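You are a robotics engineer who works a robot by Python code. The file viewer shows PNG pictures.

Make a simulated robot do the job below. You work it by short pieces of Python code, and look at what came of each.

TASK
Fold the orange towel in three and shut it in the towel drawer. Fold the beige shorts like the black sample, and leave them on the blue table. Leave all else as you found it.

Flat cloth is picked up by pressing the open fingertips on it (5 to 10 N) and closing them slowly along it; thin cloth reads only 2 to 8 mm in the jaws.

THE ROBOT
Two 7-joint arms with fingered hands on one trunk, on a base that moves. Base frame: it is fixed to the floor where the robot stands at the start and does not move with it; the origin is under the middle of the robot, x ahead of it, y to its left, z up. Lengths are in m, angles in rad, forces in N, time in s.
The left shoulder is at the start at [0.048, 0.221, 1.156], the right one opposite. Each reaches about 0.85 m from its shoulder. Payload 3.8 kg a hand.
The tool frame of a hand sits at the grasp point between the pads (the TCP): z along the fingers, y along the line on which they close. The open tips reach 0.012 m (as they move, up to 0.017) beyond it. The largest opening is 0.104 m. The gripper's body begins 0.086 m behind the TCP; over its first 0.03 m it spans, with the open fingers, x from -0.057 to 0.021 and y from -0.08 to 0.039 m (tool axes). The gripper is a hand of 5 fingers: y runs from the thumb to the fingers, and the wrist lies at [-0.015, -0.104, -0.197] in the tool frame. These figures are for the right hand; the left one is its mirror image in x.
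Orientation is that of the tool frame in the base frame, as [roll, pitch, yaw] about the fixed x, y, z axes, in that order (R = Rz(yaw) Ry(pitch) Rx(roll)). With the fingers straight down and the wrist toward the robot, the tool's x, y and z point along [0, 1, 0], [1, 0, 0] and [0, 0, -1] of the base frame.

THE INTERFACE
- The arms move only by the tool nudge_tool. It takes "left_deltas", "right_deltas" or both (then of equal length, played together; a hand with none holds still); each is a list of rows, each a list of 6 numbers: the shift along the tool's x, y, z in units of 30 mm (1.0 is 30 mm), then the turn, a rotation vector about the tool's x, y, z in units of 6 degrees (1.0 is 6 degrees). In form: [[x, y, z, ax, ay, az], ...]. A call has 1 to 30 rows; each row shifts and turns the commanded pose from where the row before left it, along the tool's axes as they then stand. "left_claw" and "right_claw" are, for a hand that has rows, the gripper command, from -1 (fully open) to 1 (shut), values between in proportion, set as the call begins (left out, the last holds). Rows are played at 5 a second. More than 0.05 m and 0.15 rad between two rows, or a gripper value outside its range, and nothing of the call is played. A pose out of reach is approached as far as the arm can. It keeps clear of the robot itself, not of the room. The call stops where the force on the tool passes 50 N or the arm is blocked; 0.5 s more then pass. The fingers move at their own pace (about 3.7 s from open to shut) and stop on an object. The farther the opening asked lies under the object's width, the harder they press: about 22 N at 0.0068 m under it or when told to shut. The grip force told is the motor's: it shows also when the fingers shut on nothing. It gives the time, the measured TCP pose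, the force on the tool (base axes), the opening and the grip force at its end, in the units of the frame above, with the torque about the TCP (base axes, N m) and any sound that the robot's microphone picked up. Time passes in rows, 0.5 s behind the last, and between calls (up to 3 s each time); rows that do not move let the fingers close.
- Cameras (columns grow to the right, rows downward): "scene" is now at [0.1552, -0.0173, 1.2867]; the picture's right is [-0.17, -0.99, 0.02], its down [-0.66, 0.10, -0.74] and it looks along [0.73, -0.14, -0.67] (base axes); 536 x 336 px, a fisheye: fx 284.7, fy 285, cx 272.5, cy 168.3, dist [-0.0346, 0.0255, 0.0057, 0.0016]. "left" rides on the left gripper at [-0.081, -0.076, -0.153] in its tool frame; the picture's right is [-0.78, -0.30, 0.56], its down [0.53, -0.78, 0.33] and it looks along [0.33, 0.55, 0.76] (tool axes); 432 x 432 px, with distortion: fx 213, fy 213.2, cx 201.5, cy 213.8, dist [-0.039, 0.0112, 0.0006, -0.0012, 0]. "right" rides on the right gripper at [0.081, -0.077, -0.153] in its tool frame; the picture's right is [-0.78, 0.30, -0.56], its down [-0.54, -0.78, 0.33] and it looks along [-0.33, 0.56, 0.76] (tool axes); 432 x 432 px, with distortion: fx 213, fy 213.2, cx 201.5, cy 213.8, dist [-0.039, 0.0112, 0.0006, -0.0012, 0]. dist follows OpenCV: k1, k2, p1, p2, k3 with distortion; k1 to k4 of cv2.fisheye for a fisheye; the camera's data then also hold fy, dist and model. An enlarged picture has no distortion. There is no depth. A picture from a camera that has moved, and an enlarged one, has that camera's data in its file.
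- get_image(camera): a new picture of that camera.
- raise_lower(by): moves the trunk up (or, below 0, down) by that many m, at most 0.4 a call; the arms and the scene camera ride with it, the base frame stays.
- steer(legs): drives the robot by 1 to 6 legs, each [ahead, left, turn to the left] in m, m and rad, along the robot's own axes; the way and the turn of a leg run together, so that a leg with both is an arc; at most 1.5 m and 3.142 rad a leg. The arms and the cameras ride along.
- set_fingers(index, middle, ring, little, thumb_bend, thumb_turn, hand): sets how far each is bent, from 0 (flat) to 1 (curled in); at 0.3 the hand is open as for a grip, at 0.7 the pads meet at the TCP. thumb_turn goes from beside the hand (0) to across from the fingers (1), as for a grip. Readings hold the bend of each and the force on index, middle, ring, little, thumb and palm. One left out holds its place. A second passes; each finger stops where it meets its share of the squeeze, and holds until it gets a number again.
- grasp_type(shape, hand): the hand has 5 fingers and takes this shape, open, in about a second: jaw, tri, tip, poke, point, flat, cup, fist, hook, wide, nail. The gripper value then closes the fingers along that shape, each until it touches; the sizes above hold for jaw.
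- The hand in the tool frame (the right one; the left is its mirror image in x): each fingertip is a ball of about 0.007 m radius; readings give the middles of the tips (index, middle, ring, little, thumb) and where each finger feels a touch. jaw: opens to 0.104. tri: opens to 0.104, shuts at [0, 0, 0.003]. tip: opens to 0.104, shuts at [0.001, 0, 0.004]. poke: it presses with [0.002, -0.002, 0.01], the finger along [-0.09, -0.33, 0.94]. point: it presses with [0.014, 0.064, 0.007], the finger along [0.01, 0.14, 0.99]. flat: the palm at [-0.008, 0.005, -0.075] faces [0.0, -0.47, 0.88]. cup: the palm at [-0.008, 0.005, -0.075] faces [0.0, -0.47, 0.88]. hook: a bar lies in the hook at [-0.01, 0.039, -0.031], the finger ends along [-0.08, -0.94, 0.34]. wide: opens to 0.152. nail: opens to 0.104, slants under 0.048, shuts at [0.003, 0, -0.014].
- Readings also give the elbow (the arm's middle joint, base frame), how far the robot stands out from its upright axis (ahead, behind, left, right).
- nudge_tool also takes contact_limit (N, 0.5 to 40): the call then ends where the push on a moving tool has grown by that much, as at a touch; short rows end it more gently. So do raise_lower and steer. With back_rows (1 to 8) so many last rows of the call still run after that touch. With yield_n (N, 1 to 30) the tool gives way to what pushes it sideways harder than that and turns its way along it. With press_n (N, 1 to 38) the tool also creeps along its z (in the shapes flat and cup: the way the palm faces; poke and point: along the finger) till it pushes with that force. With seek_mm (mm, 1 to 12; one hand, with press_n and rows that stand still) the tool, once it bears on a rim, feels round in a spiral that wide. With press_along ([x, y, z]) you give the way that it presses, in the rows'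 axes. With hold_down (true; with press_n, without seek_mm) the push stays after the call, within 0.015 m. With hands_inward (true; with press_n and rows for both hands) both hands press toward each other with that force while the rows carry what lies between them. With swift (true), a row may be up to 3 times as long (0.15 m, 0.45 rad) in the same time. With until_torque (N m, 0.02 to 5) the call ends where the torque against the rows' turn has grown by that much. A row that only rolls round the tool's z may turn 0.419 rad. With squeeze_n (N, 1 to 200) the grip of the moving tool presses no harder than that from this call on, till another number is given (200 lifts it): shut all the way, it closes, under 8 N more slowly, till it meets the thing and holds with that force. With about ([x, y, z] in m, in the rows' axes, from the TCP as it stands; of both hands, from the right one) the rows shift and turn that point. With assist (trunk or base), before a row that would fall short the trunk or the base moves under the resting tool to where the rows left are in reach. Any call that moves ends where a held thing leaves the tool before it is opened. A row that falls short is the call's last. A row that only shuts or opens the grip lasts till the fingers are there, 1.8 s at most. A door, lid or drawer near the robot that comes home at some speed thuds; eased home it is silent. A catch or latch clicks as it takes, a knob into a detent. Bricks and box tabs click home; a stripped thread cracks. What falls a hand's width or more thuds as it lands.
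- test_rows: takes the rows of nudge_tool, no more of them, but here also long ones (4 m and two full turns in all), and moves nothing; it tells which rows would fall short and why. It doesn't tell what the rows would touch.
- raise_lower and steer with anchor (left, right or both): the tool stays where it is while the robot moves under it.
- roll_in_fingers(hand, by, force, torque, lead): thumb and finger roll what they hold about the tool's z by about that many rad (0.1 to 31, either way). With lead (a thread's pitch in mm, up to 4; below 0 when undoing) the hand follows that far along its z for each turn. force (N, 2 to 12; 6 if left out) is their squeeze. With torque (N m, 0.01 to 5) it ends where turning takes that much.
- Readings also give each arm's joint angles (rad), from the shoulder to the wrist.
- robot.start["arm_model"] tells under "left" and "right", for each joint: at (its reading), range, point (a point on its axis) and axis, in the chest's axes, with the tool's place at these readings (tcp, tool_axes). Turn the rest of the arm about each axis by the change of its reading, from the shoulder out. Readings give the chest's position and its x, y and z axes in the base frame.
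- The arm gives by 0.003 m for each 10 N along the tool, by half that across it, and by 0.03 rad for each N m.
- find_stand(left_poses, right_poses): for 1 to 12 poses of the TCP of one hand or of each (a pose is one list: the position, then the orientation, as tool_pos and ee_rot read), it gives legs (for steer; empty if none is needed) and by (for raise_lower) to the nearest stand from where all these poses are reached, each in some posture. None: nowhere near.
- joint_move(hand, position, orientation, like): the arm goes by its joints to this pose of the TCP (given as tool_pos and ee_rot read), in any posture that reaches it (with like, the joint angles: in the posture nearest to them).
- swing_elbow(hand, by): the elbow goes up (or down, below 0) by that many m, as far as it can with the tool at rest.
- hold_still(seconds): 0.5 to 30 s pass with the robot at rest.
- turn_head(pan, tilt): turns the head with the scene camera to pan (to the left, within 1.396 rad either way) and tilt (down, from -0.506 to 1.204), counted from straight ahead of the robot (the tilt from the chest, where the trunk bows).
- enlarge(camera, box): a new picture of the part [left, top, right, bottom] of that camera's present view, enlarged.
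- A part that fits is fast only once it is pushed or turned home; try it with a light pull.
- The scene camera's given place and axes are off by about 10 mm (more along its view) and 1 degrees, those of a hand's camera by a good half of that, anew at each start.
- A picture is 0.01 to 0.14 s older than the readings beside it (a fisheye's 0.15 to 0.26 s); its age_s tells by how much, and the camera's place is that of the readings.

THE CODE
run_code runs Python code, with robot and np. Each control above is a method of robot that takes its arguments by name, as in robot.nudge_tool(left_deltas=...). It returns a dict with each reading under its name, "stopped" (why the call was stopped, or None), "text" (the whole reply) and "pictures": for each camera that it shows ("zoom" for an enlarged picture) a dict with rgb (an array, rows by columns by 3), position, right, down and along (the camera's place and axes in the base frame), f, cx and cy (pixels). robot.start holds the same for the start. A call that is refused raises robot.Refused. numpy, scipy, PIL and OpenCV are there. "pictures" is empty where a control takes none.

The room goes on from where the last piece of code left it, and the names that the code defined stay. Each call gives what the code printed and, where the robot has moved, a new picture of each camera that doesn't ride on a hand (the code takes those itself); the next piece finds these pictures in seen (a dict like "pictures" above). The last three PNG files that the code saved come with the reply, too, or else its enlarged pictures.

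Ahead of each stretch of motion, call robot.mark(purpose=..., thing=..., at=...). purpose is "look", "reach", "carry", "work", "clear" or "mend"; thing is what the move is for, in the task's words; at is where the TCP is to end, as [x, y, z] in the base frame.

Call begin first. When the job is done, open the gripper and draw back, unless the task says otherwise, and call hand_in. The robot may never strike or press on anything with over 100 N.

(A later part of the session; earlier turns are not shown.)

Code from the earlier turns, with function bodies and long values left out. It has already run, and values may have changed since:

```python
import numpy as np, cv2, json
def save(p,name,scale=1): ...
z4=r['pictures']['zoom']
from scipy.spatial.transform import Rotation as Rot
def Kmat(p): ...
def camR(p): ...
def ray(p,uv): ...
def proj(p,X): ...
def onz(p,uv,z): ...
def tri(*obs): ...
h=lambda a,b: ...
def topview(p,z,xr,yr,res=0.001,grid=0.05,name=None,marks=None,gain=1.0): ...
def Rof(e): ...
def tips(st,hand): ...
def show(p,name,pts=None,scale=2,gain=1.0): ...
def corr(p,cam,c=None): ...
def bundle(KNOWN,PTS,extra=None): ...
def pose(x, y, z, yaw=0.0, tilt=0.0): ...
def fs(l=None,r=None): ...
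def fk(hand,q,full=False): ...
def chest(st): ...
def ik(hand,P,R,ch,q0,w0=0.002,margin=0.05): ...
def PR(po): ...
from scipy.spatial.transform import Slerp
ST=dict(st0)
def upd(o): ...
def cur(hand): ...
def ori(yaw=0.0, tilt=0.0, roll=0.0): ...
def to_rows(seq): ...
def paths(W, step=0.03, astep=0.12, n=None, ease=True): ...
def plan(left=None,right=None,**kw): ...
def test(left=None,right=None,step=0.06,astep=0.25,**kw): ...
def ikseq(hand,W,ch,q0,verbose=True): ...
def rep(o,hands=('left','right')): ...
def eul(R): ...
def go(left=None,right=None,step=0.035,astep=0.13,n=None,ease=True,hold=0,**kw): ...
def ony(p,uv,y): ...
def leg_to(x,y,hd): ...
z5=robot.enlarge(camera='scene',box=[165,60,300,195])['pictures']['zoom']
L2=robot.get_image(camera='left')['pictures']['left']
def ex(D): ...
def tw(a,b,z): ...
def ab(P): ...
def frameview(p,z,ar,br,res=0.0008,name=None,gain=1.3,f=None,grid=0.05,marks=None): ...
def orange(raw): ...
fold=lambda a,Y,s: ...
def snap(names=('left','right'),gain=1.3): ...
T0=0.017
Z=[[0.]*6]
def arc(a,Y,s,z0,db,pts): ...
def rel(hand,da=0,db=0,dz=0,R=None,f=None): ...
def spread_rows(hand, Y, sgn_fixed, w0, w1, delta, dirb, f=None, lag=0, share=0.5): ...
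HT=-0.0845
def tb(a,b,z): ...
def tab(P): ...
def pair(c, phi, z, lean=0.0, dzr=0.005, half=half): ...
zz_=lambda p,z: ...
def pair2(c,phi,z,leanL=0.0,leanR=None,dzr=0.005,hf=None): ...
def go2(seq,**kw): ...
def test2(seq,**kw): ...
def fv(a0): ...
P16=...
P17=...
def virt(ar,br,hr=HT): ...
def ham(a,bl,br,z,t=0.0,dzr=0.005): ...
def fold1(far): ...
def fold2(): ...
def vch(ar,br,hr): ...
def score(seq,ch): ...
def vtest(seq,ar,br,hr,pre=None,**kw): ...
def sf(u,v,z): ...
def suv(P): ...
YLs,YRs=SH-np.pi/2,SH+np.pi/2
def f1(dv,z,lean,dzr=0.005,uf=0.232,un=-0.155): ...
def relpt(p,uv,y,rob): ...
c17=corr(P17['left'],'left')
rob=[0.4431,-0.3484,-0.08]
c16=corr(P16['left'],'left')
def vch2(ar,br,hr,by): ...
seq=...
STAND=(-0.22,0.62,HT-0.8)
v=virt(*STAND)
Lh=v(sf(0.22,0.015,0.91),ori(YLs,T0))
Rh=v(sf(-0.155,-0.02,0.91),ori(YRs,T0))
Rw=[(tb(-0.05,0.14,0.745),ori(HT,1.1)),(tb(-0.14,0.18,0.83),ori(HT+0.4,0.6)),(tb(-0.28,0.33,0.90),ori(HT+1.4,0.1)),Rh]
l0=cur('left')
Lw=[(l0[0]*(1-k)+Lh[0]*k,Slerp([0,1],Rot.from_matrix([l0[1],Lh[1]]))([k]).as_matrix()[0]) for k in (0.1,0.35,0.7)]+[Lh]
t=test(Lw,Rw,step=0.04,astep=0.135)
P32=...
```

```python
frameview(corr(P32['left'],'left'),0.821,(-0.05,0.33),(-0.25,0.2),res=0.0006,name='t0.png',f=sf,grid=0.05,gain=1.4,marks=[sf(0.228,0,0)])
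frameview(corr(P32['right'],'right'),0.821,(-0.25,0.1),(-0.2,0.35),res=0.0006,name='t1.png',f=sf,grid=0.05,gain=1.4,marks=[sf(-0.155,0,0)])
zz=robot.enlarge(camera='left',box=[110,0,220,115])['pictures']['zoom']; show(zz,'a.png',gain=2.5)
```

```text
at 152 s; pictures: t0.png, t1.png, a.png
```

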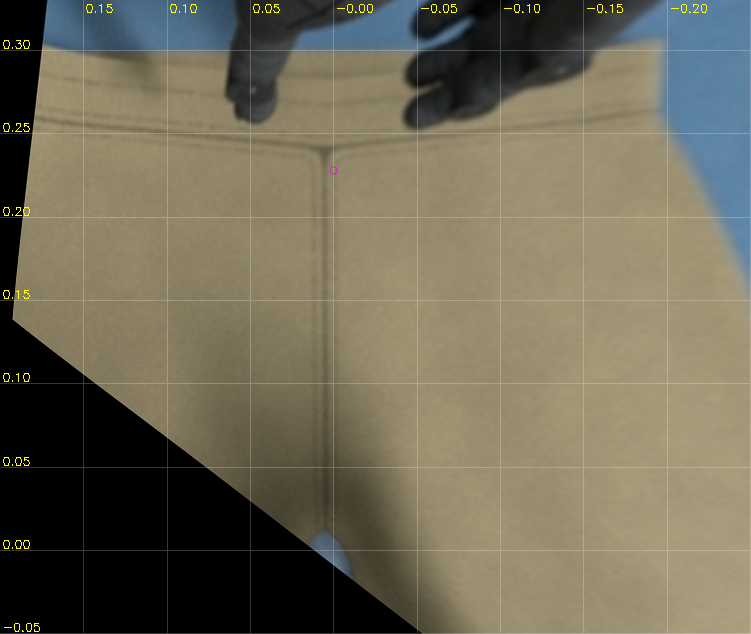

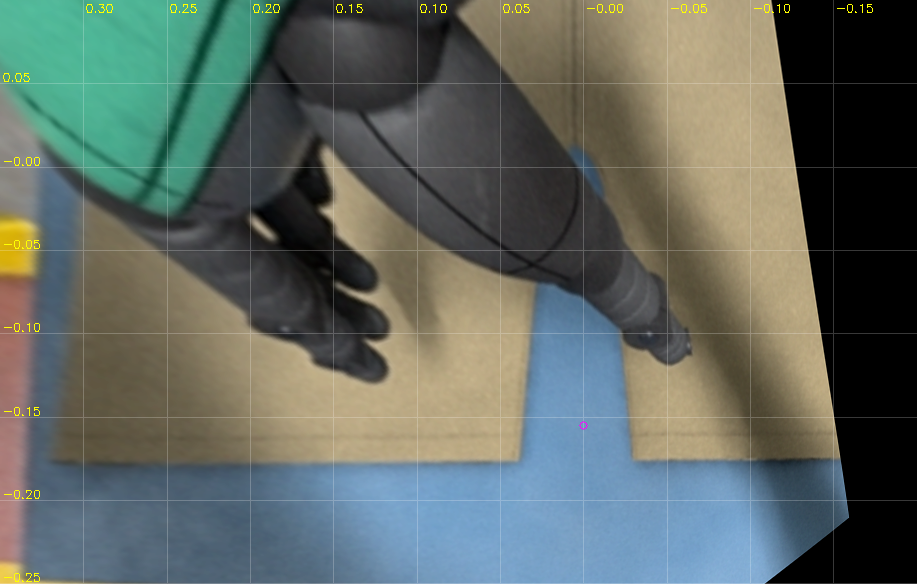

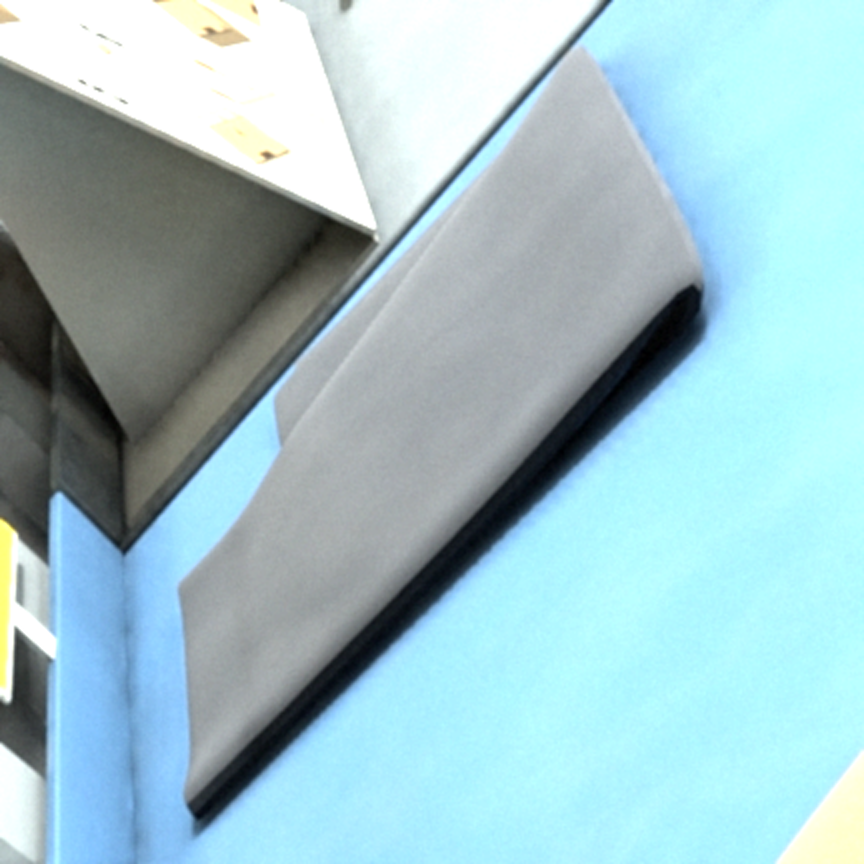

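```python
cz=corr(zz,'left')
obs={'waistL':[(corr(z4,'scene'),h(78,438)),(corr(z5,'scene'),h(201,436)),(cz,h(188,800))],
'waistR':[(corr(z4,'scene'),h(530,441)),(corr(z5,'scene'),h(663,424)),(cz,h(180,587)),(corr(L2,'left'),h(218,324))],
'foldR':[(corr(z4,'scene'),h(915,712)),(corr(z5,'scene'),h(951,814)),(cz,h(580,48))],
'foldL':[(corr(z4,'scene'),h(140,699)),(corr(z5,'scene'),h(105,852)),(cz,h(696,287))],
'hem1':[(corr(z4,'scene'),h(811,518)),(corr(z5,'scene'),h(914,507)),(cz,h(275,403))],
'backB':[(corr(z4,'scene'),h(794,417)),(corr(z5,'scene'),h(938,365)),(cz,h(125,548))]}
for k,o_ in obs.items():
    X,r_=tri(*o_); print(k,tab(X),X[2].round(4),r_)
zz2=robot.enlarge(camera='left',box=[165,15,215,65])['pictures']['zoom']; show(zz2,'a.png',gain=5)
zz3=robot.enlarge(camera='scene',box=[160,60,290,135])['pictures']['zoom']; show(zz3,'b.png',gain=2.5)
frameview(corr(z5,'scene'),0.826,(0.33,0.7),(-0.3,0.1),res=0.0005,name='t0.png',f=tb,grid=0.02,gain=2.2);
```

```text
waistL [0.6516 0.031 ] 0.8247 [0.0013 0.0004 0.0009]
waistR [ 0.6461 -0.1599] 0.8231 [0.0007 0.0015 0.0002 0.001 ]
foldR [ 0.3737 -0.2334] 0.8274 [0.0001 0.0002 0.0002]
foldL [0.3893 0.0402] 0.8282 [0.0005 0.0004 0.0006]
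hem1 [ 0.5744 -0.2579] 0.8182 [0.0013 0.0012 0.0003]
backB [ 0.6896 -0.2876] 0.8176 [0.0004 0.0007 0.0005]
at 154 s; pictures: a.png, b.png, t0.png
```

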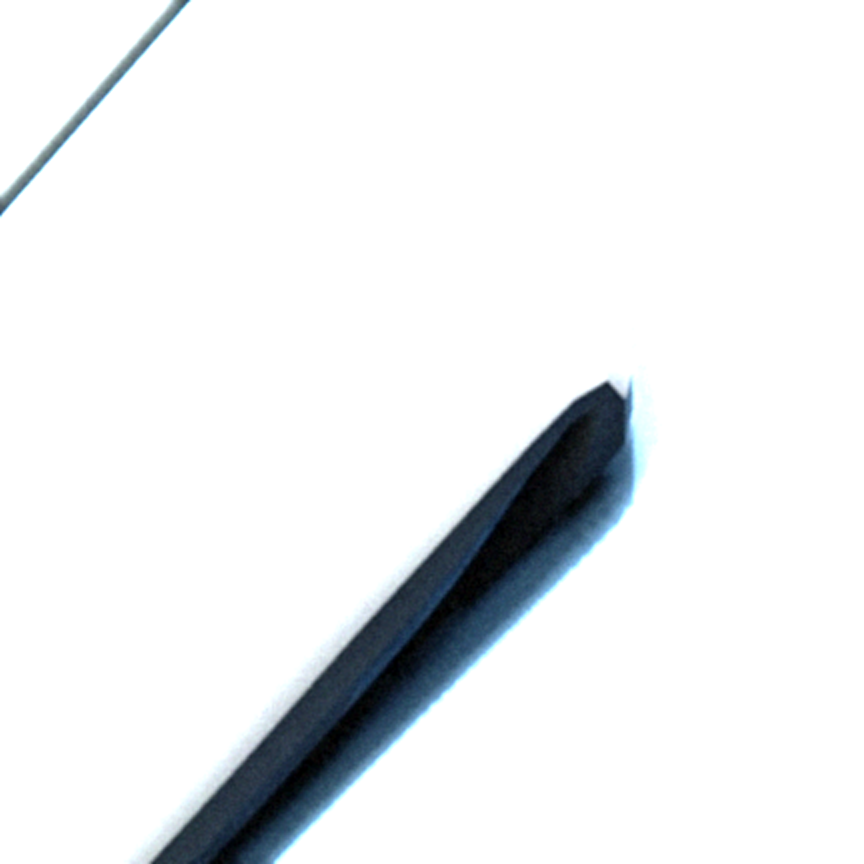

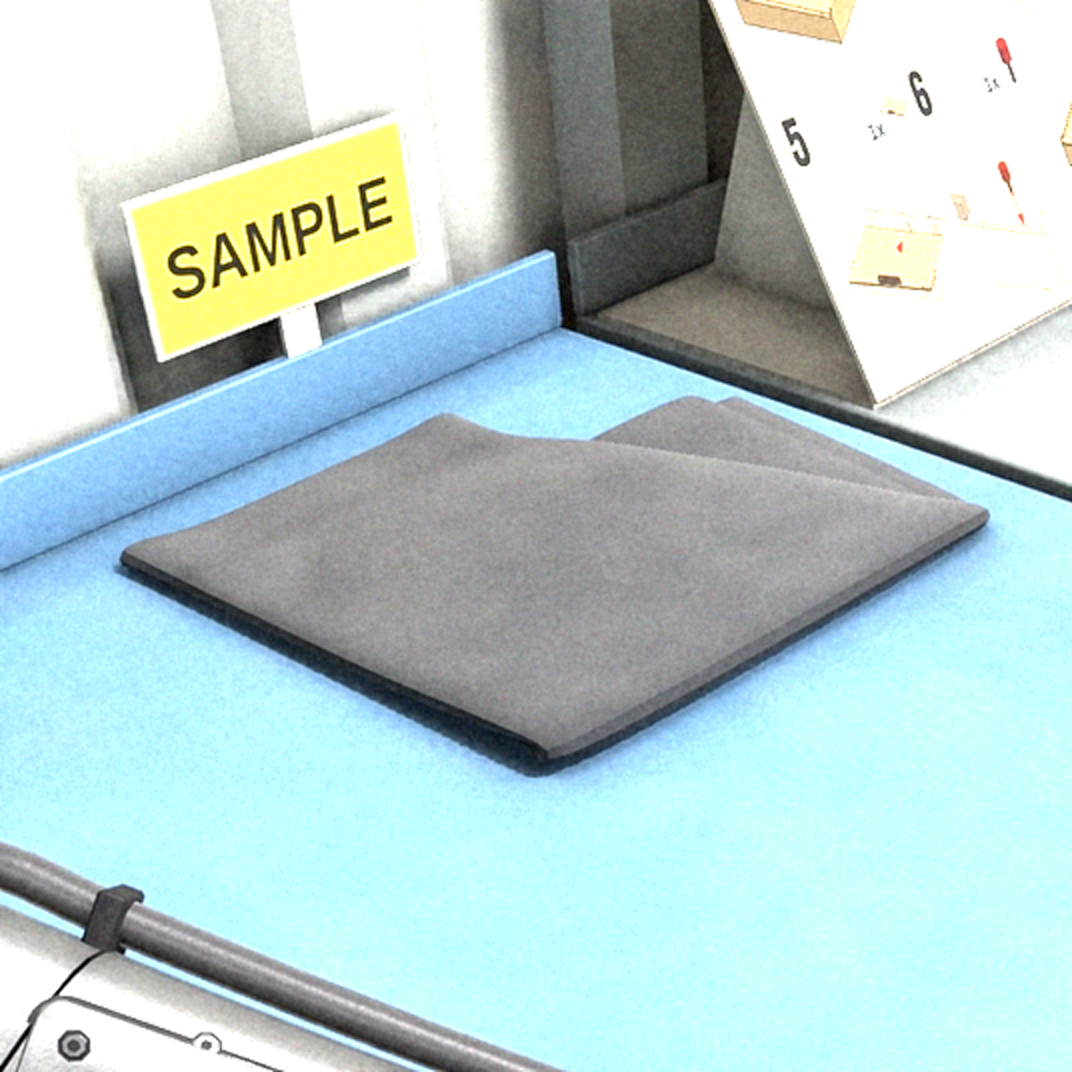

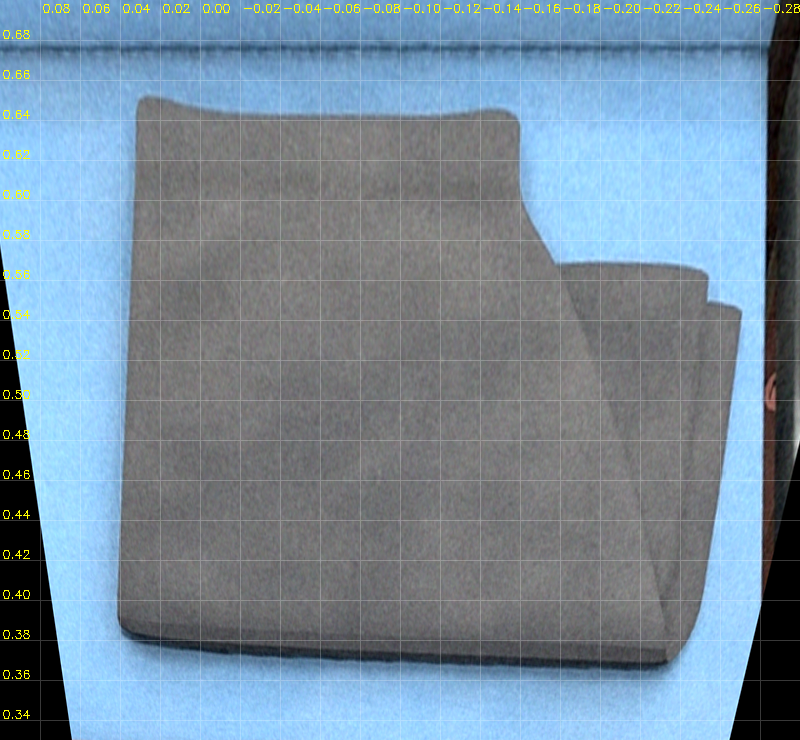

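```python
robot.mark(purpose='reach',thing='beige shorts',at=[float(x) for x in sf(-0.148,0.004,0.84)])
o=rep(robot.grasp_type(shape='wide',hand='right'),hands=['right']); print(o['right_fingertips'])
def f1(dv,z,lean,du=0,dzr=0.005,uf=0.238,un=-0.148): return (sf(uf+du,dv+0.005,z),ori(YLs,T0+lean)),(sf(un+du,dv+0.004,z+dzr),ori(YRs,T0-lean))
for du in (0,-0.025):
    seq=[f1(0,0.85,0),f1(0,0.83,0),f1(-0.10,0.97,0.2,du*0.6),f1(-0.22,1.115,0.25,du),f1(-0.08,0.97,0.35,du),f1(0.05,0.848,0.45,du)]
    print(du,test2(seq,step=0.04,astep=0.2)[:300])
```

```text
t 155.6 stopped: None
  right pos [0.9005, 0.2594, 0.9095] rot [3.122, -0.005, 3.11] F [-0.1, -0.1, 0.2] w 0.1495 grip 0.0 ff [0.1, 0.0, 0.0, 0.0, 0.0, 0.0]
[[0.0055, 0.0811, -0.0134], [-0.0116, 0.0797, -0.0105], [-0.0279, 0.08, -0.0138], [-0.0436, 0.0728, -0.0322], [0.0, -0.0829, -0.0142]]
0 left hand would fall short: row 12 (row 12: the arm is stretched; short by 0.009 m and 0.017 rad; another posture of the arm reaches the last pose; with assist the robot looks for a place from which the rows are in reach)
-0.025 every row is in reach
at 156 s; pictures: scene
```

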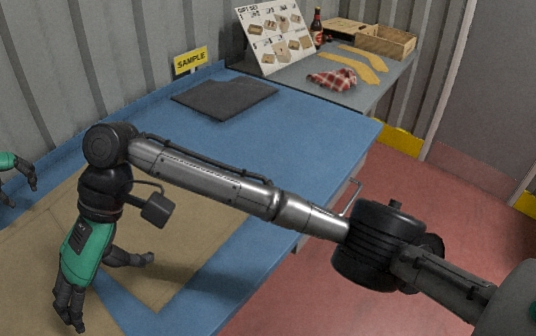

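```python
o=go2([f1(0,0.845,0,dzr=0.0)],step=0.018,hold=1,right_claw=-0.63)
print(suv(tips(ST,'left')),suv(tips(ST,'right')),tips(ST,'left')[:,2],tips(ST,'right')[:,2],o['right_fingertips'])
P33=snap(gain=1.3)
frameview(corr(P33['right'],'right'),0.821,(-0.25,0.0),(-0.15,0.15),res=0.0005,name='t1.png',f=sf,grid=0.02,gain=1.4,marks=list(tips(ST,'right')));
```

```text
t 157.4 stopped: None
  left pos [1.2877, 0.2512, 0.8451] rot [3.129, 0.0, -0.038] F [0.1, -0.4, 0.1] w 0.0498 grip 0.0 ff [0.0, 0.1, 0.0, 0.1, 0.0, 0.0]
  right pos [0.902, 0.2672, 0.8446] rot [3.124, -0.007, 3.103] F [-0.2, 0.0, -0.2] w 0.1231 grip 0.0 ff [0.0, 0.1, 0.0, 0.0, 0.0, 0.0]
   > left joints allow a turn about the tool's z of [0.349, -3.142]
   > right joints allow a turn about the tool's z of [2.443, -1.047]
[[ 0.2318 -0.0262]
 [ 0.249  -0.0281]
 [ 0.2647 -0.028 ]
 [ 0.2803 -0.0303]
 [ 0.2377  0.0368]] [[-0.1546  0.0729]
 [-0.1373  0.0723]
 [-0.1204  0.0733]
 [-0.106   0.0698]
 [-0.1486 -0.0663]] [0.842  0.8409 0.8445 0.8571 0.8423] [0.8482 0.848  0.8519 0.8719 0.8473] [[0.0061, 0.0695, -0.0023], [-0.0112, 0.0688, -0.0023], [-0.0281, 0.0698, -0.0063], [-0.0423, 0.0666, -0.0264], [0.0009, -0.0697, -0.0039]]
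at 157 s; pictures: scene, left.png, right.png, t1.png
```

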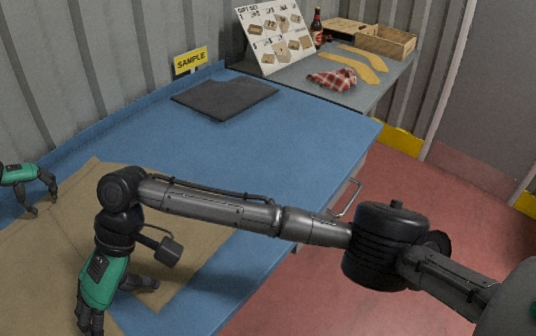

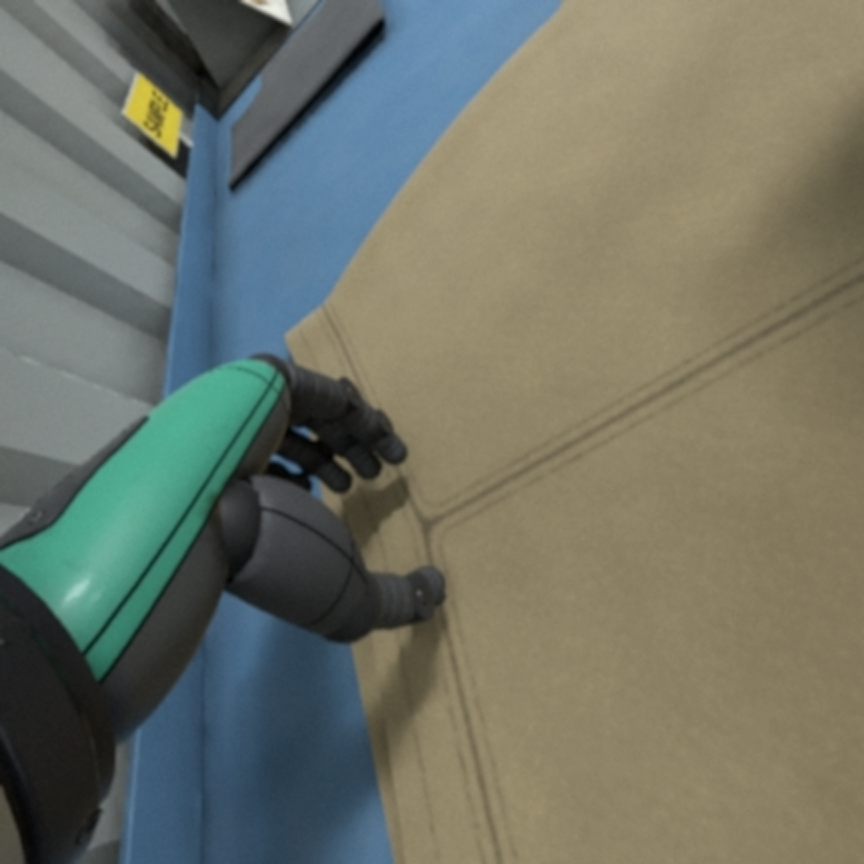

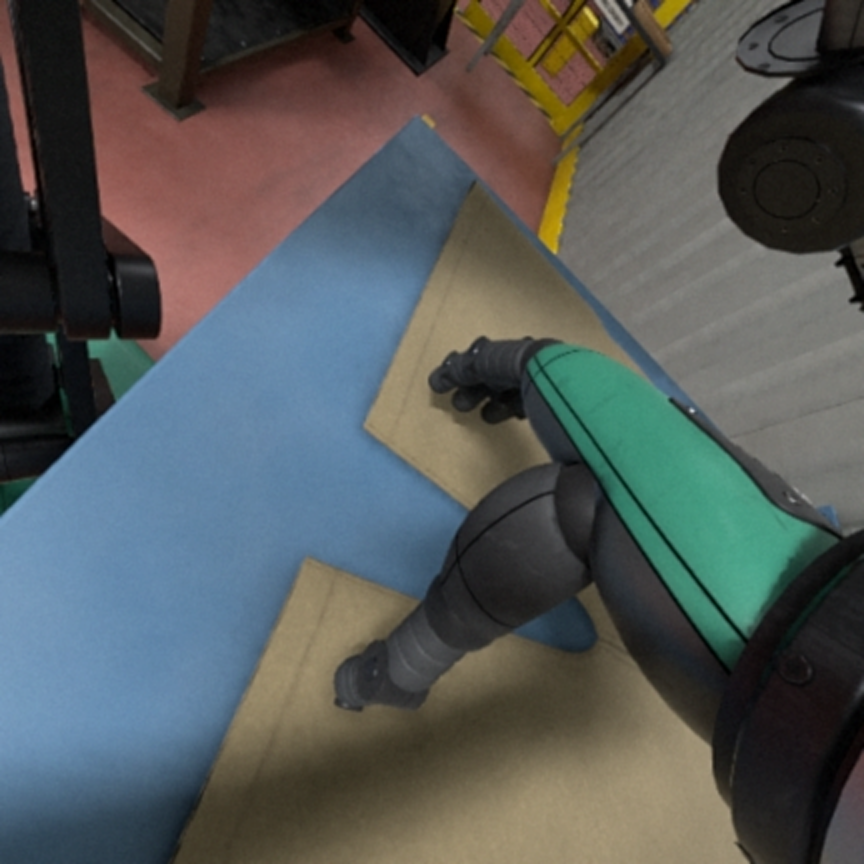

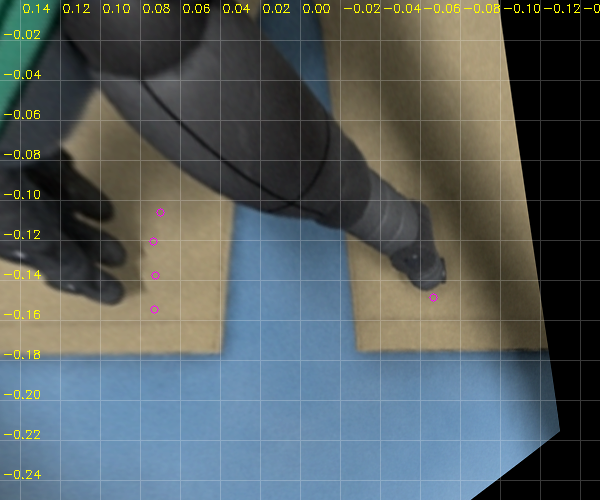

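```python
robot.mark(purpose='work',thing='beige shorts',at=[float(x) for x in sf(-0.148,0.005,0.83)])
tq0=(np.array(ST['left_wrist_torque']),np.array(ST['right_wrist_torque']))
o=go([(sf(0.238,0.005,0.835),ori(YLs,T0+0.008))],[(sf(-0.148,0.0058,0.834),ori(YRs,T0-0.003))],n=1,hold=7,press_n=8)
print(tq0,o['left_wrist_torque'],o['right_wrist_torque'],tips(ST,'left')[:,2],tips(ST,'right')[:,2])
```

```text
t 159.5 stopped: None
  left pos [1.2878, 0.2517, 0.83] rot [3.12, -0.002, -0.047] F [-0.5, -0.5, 7.3] w 0.0498 grip 0.0 ff [0.0, 0.1, 0.1, 0.0, 0.0, 0.1]
  right pos [0.9021, 0.2709, 0.827] rot [3.133, 0.012, 3.096] F [1.2, 0.3, 7.8] w 0.1241 grip 0.1 ff [0.1, 0.0, 0.0, 0.1, 0.1, 0.0]
   > left_mean force [-0.23, -0.13, 6.36]
   > right_mean force [0.57, -0.53, 6.31]
   > left joints allow a turn about the tool's z of [0.349, -3.142]
   > right joints allow a turn about the tool's z of [2.443, -0.873]
(array([ 0.05,  0.02, -0.02]), array([ 0.02, -0.03, -0.02])) [0.26, -0.02, 0.01] [-0.11, -0.03, 0.0] [0.8272 0.8261 0.8298 0.8424 0.8269] [0.8298 0.83   0.8342 0.8545 0.8304]
at 159 s; pictures: scene
```

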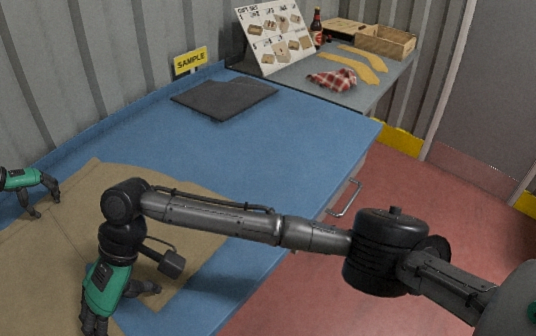

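```python
o=rep(robot.nudge_tool(left_deltas=plan(left=[(cur('left')[0],ori(YLs,T0-0.02))],n=1)['left_deltas']+Z*2,right_deltas=Z*3,press_n=8))
print(o['left_wrist_torque'],o['right_wrist_torque'],suv(tips(ST,'left')),suv(tips(ST,'right')))
```

```text
t 160.3 stopped: None
  left pos [1.2877, 0.2514, 0.8295] rot [3.14, -0.004, -0.045] F [-0.2, -0.4, 6.6] w 0.05 grip 0.1 ff [0.0, 0.0, 0.1, 0.0, 0.1, 0.0]
  right pos [0.9023, 0.2704, 0.8271] rot [3.131, 0.012, 3.096] F [1.0, -0.9, 7.7] w 0.1239 grip 0.1 ff [0.1, 0.1, 0.1, 0.0, 0.1, 0.1]
   > left_mean force [-0.3, -0.53, 7.25]
   > right_mean force [1.43, -0.97, 7.88]
   > left joints allow a turn about the tool's z of [0.349, -3.142]
   > right joints allow a turn about the tool's z of [2.443, -0.873]
[0.11, 0.01, -0.02] [-0.14, -0.05, 0.05] [[ 0.2325 -0.0273]
 [ 0.2488 -0.028 ]
 [ 0.2645 -0.028 ]
 [ 0.28   -0.0306]
 [ 0.2379  0.037 ]] [[-0.1552  0.0755]
 [-0.1367  0.0754]
 [-0.1199  0.0764]
 [-0.1059  0.073 ]
 [-0.1485 -0.0637]]
at 160 s; pictures: scene
```

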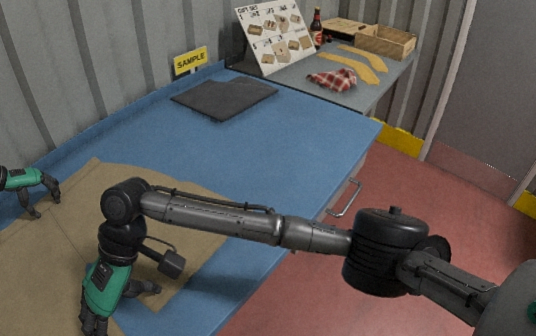

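```python
o=rep(robot.nudge_tool(left_deltas=Z*17,right_deltas=Z*17,left_claw=1,right_claw=1,press_n=8))
print(suv(tips(ST,'left')),suv(tips(ST,'right')),tips(ST,'left')[:,2],tips(ST,'right')[:,2])
P34=snap(gain=1.3)
zz=robot.enlarge(camera='right',box=[130,190,290,350])['pictures']['zoom']; show(zz,'a.png',gain=1.5)
```

```text
t 168.8 stopped: None
  left pos [1.2875, 0.2516, 0.8295] rot [3.137, -0.005, -0.045] F [-0.1, -0.2, 7.7] w 0.0 grip 22.0 ff [0.0, 0.0, 0.0, 0.0, 0.0, 0.0]
  right pos [0.9025, 0.2703, 0.8345] rot [3.126, 0.011, 3.094] F [-0.4, 0.4, 6.9] w 0.0019 grip 22.0 ff [0.0, 0.1, 0.0, 0.1, 0.0, 0.0]
   > left_mean force [-0.25, 0.22, 7.86]
   > right_mean force [0.45, 0.14, 8.32]
   > left joints allow a turn about the tool's z of [0.349, -3.142]
   > right joints allow a turn about the tool's z of [2.443, -1.047]
[[0.2322 0.0036]
 [0.2482 0.0014]
 [0.2658 0.0042]
 [0.2795 0.0038]
 [0.2388 0.0187]] [[-0.1534 -0.0018]
 [-0.1389  0.0026]
 [-0.1199  0.0052]
 [-0.1046  0.0077]
 [-0.1478 -0.009 ]] [0.8253 0.8258 0.8281 0.8422 0.8255] [0.8349 0.8335 0.8338 0.8471 0.8329]
at 169 s; pictures: scene, left.png, right.png, a.png
```

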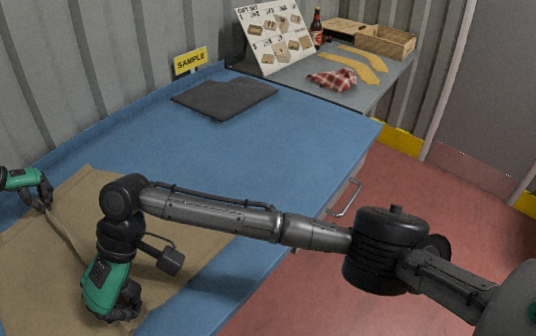

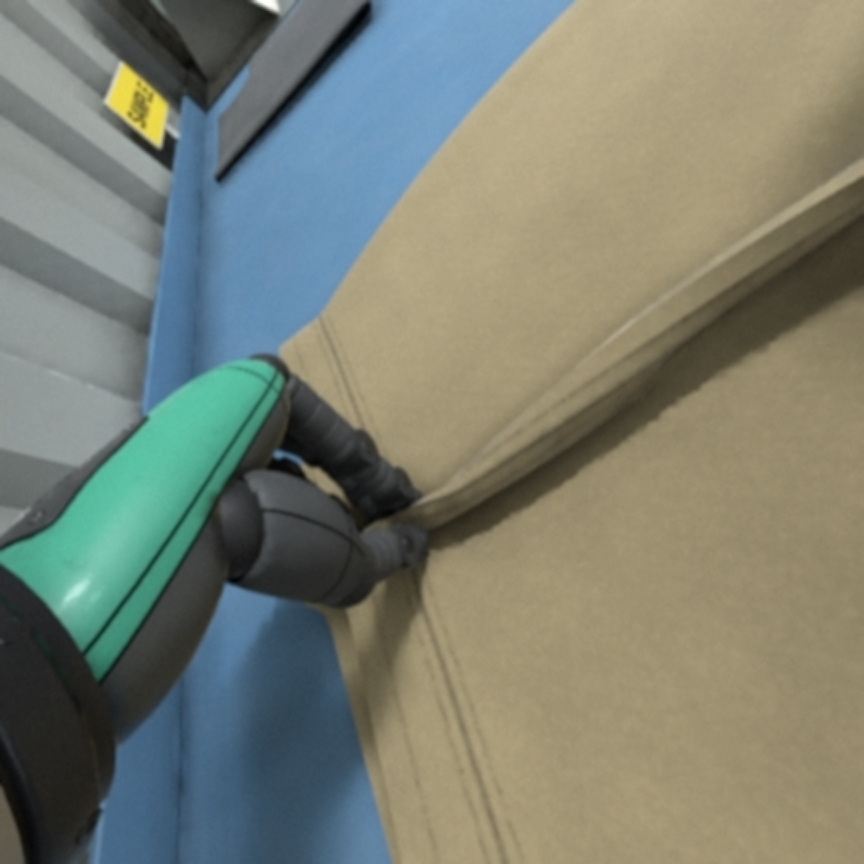

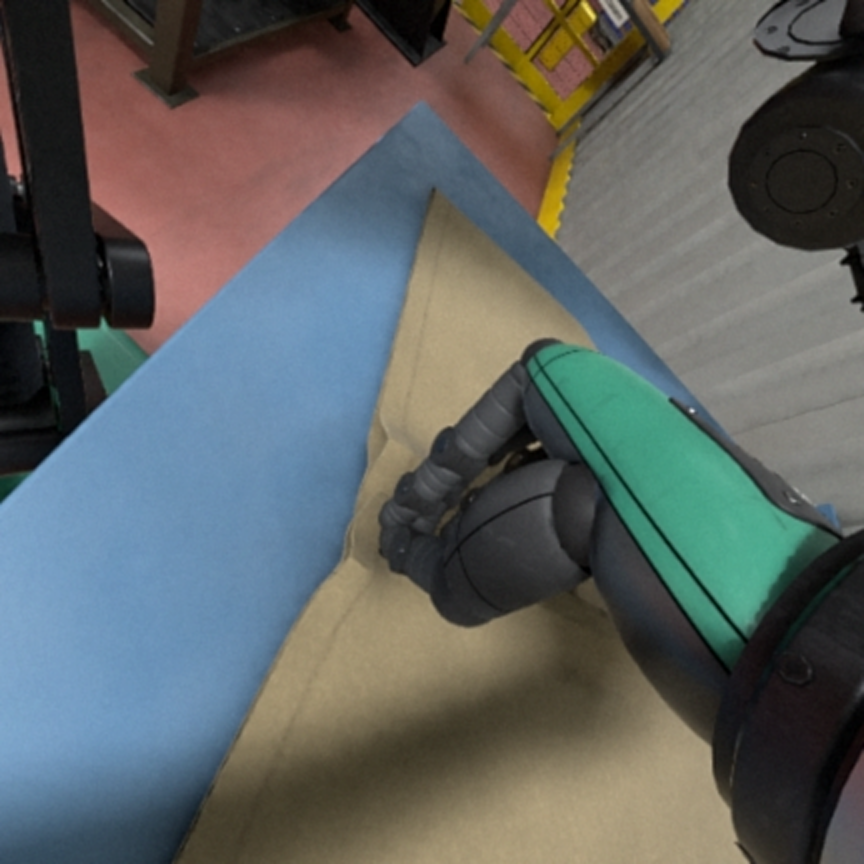

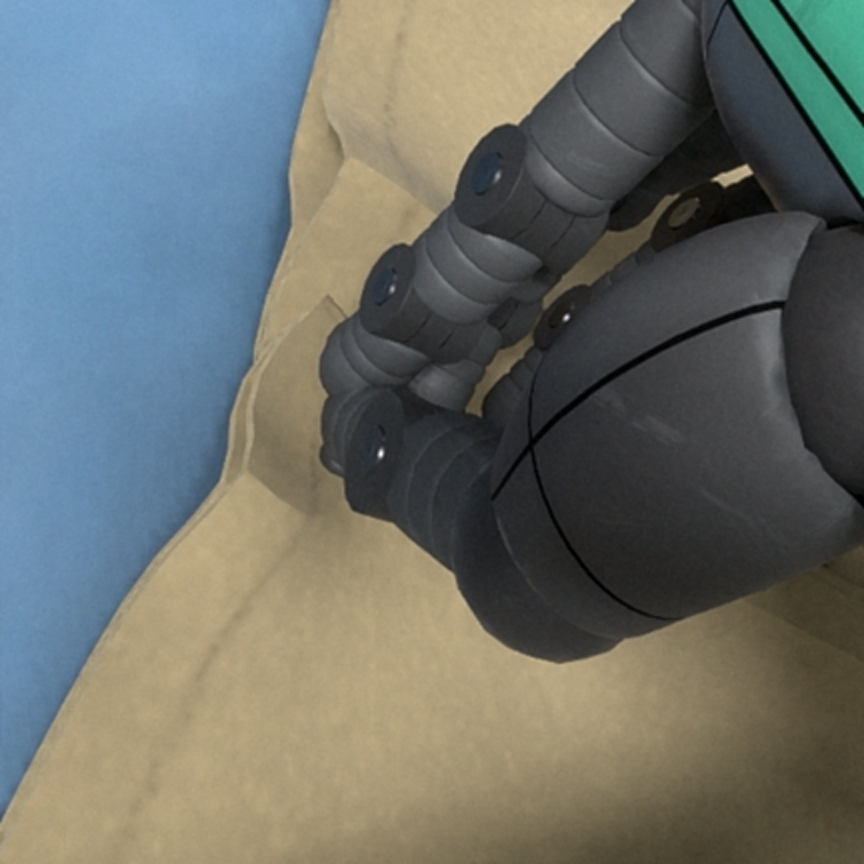

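```python
zz=robot.enlarge(camera='scene',box=[20,190,170,336])['pictures']['zoom']; show(zz,'a.png',gain=1.8)
zz=robot.enlarge(camera='right',box=[160,195,240,295])['pictures']['zoom']; show(zz,'b.png',gain=1.6)
frameview(corr(P34['right'],'right'),0.822,(-0.22,0.0),(-0.2,0.3),res=0.0005,name='t1.png',f=sf,grid=0.02,gain=1.4,marks=list(tips(ST,'right')));
print(ST['right_fingertips'],ST['right_bend'])
```

```text
[[0.0056, -0.0084, -0.0006], [-0.0089, -0.004, 0.001], [-0.0278, -0.0013, 0.001], [-0.0433, 0.0014, -0.0121], [0.0, -0.0156, 0.0014]] [0.74, 0.73, 0.72, 0.72, 0.58, 1.0]
at 169 s; pictures: a.png, b.png, t1.png
```

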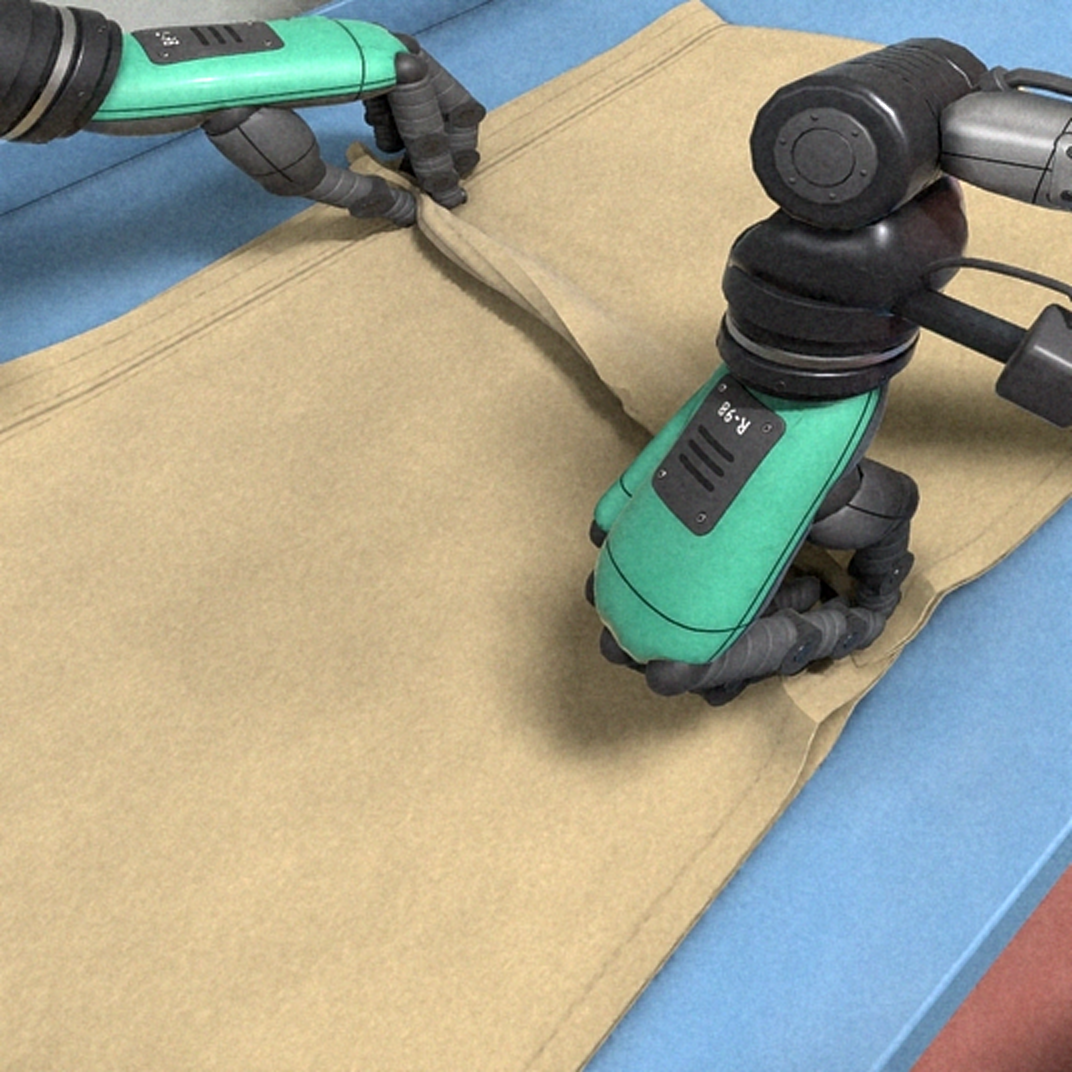

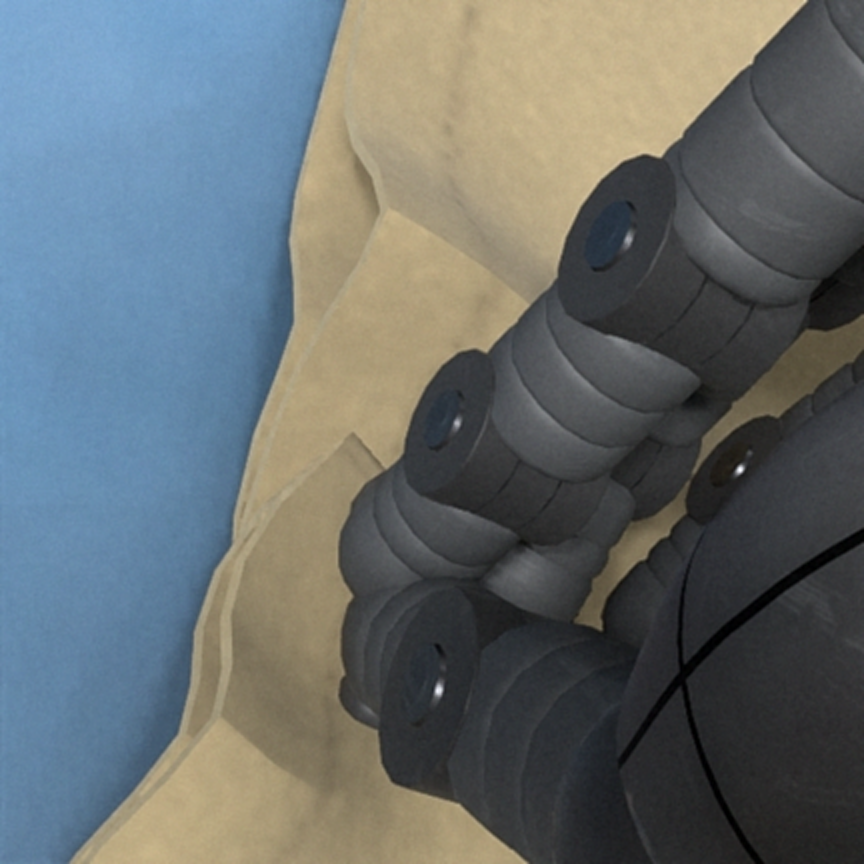

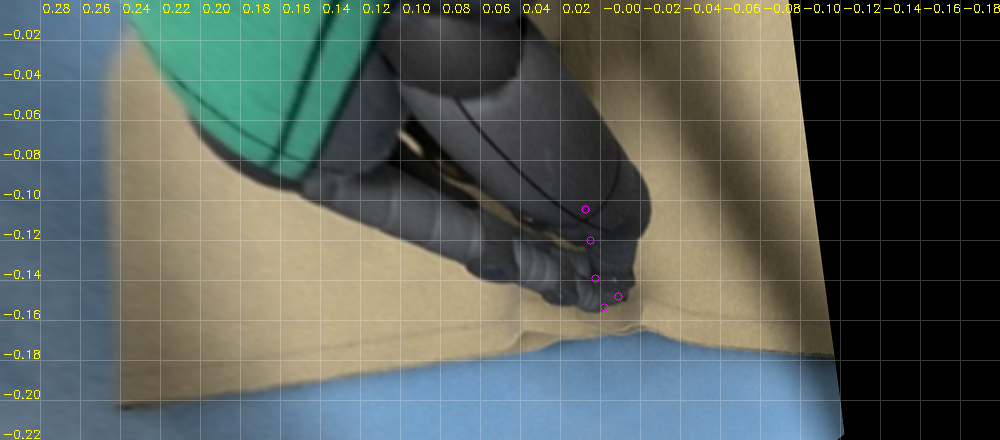

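```python
robot.mark(purpose='mend',thing='beige shorts',at=[float(x) for x in sf(-0.148,0.0,0.835)])
o=go(right=[(sf(-0.148,0.0,0.862),ori(YRs,T0))],n=2,ease=False)
Pq=snap(('right',),gain=1.3)
zz=robot.enlarge(camera='right',box=[130,190,290,350])['pictures']['zoom']; show(zz,'a.png',gain=1.5)
```

```text
t 169.9 stopped: None
  right pos [0.9014, 0.2636, 0.8585] rot [3.126, -0.002, 3.094] F [0.9, -0.2, -0.3] w 0.0004 grip 21.9 ff [0.1, 0.0, 0.0, 0.0, 0.0, 0.0]
   > right joints allow a turn about the tool's z of [2.443, -1.047]
at 170 s; pictures: scene, right.png, a.png
```

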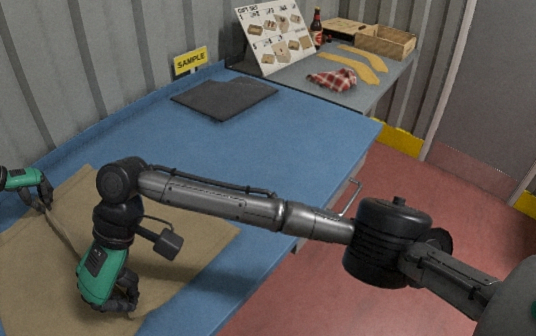

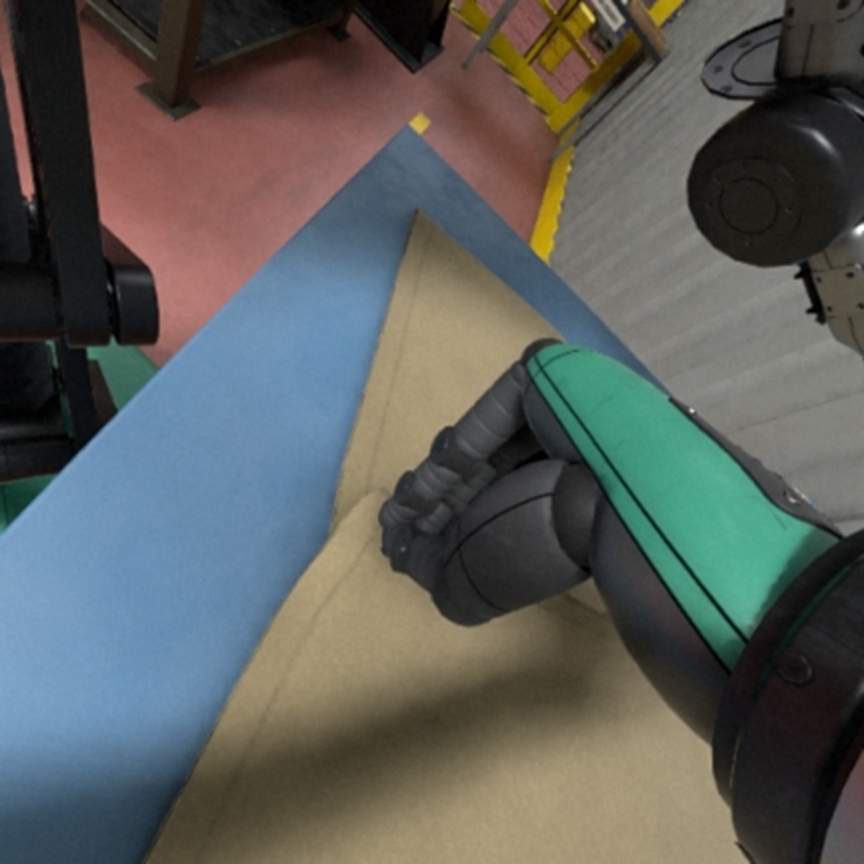

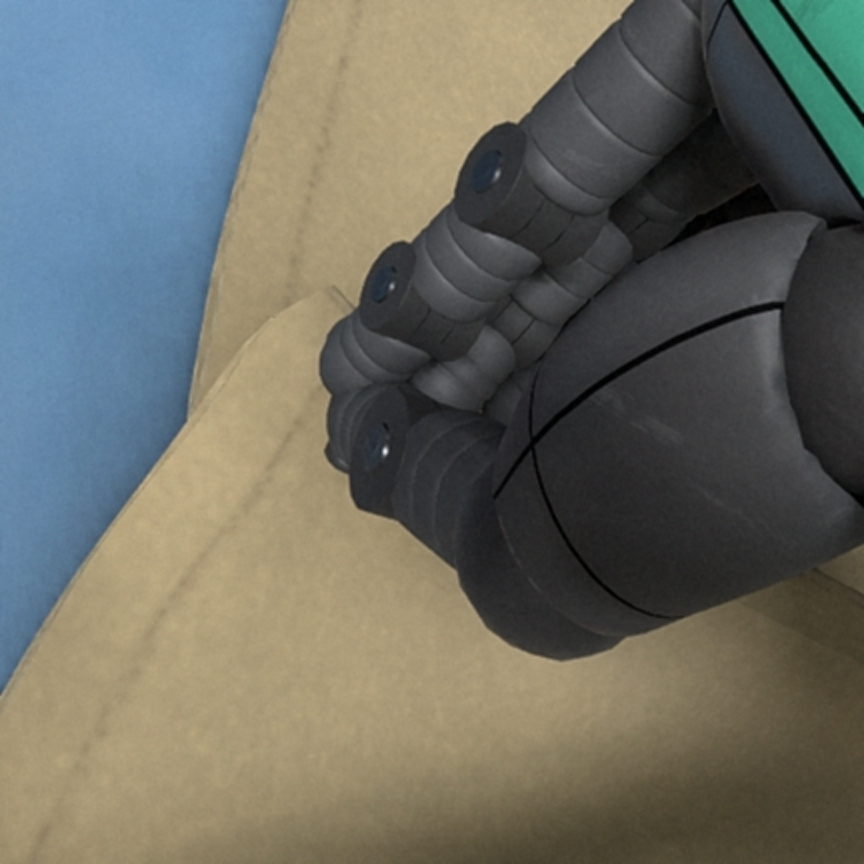

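```python
zz=robot.enlarge(camera='scene',box=[60,246,170,336])['pictures']['zoom']; show(zz,'a.png',gain=2.0)
Pl=snap(('left',),gain=1.3)
frameview(corr(Pq['right'],'right'),0.821,(-0.22,0.0),(-0.2,0.3),res=0.0005,name='t1.png',f=sf,grid=0.02,gain=1.4,marks=list(tips(ST,'right')));
```

```text
at 170 s; pictures: a.png, left.png, t1.png
```

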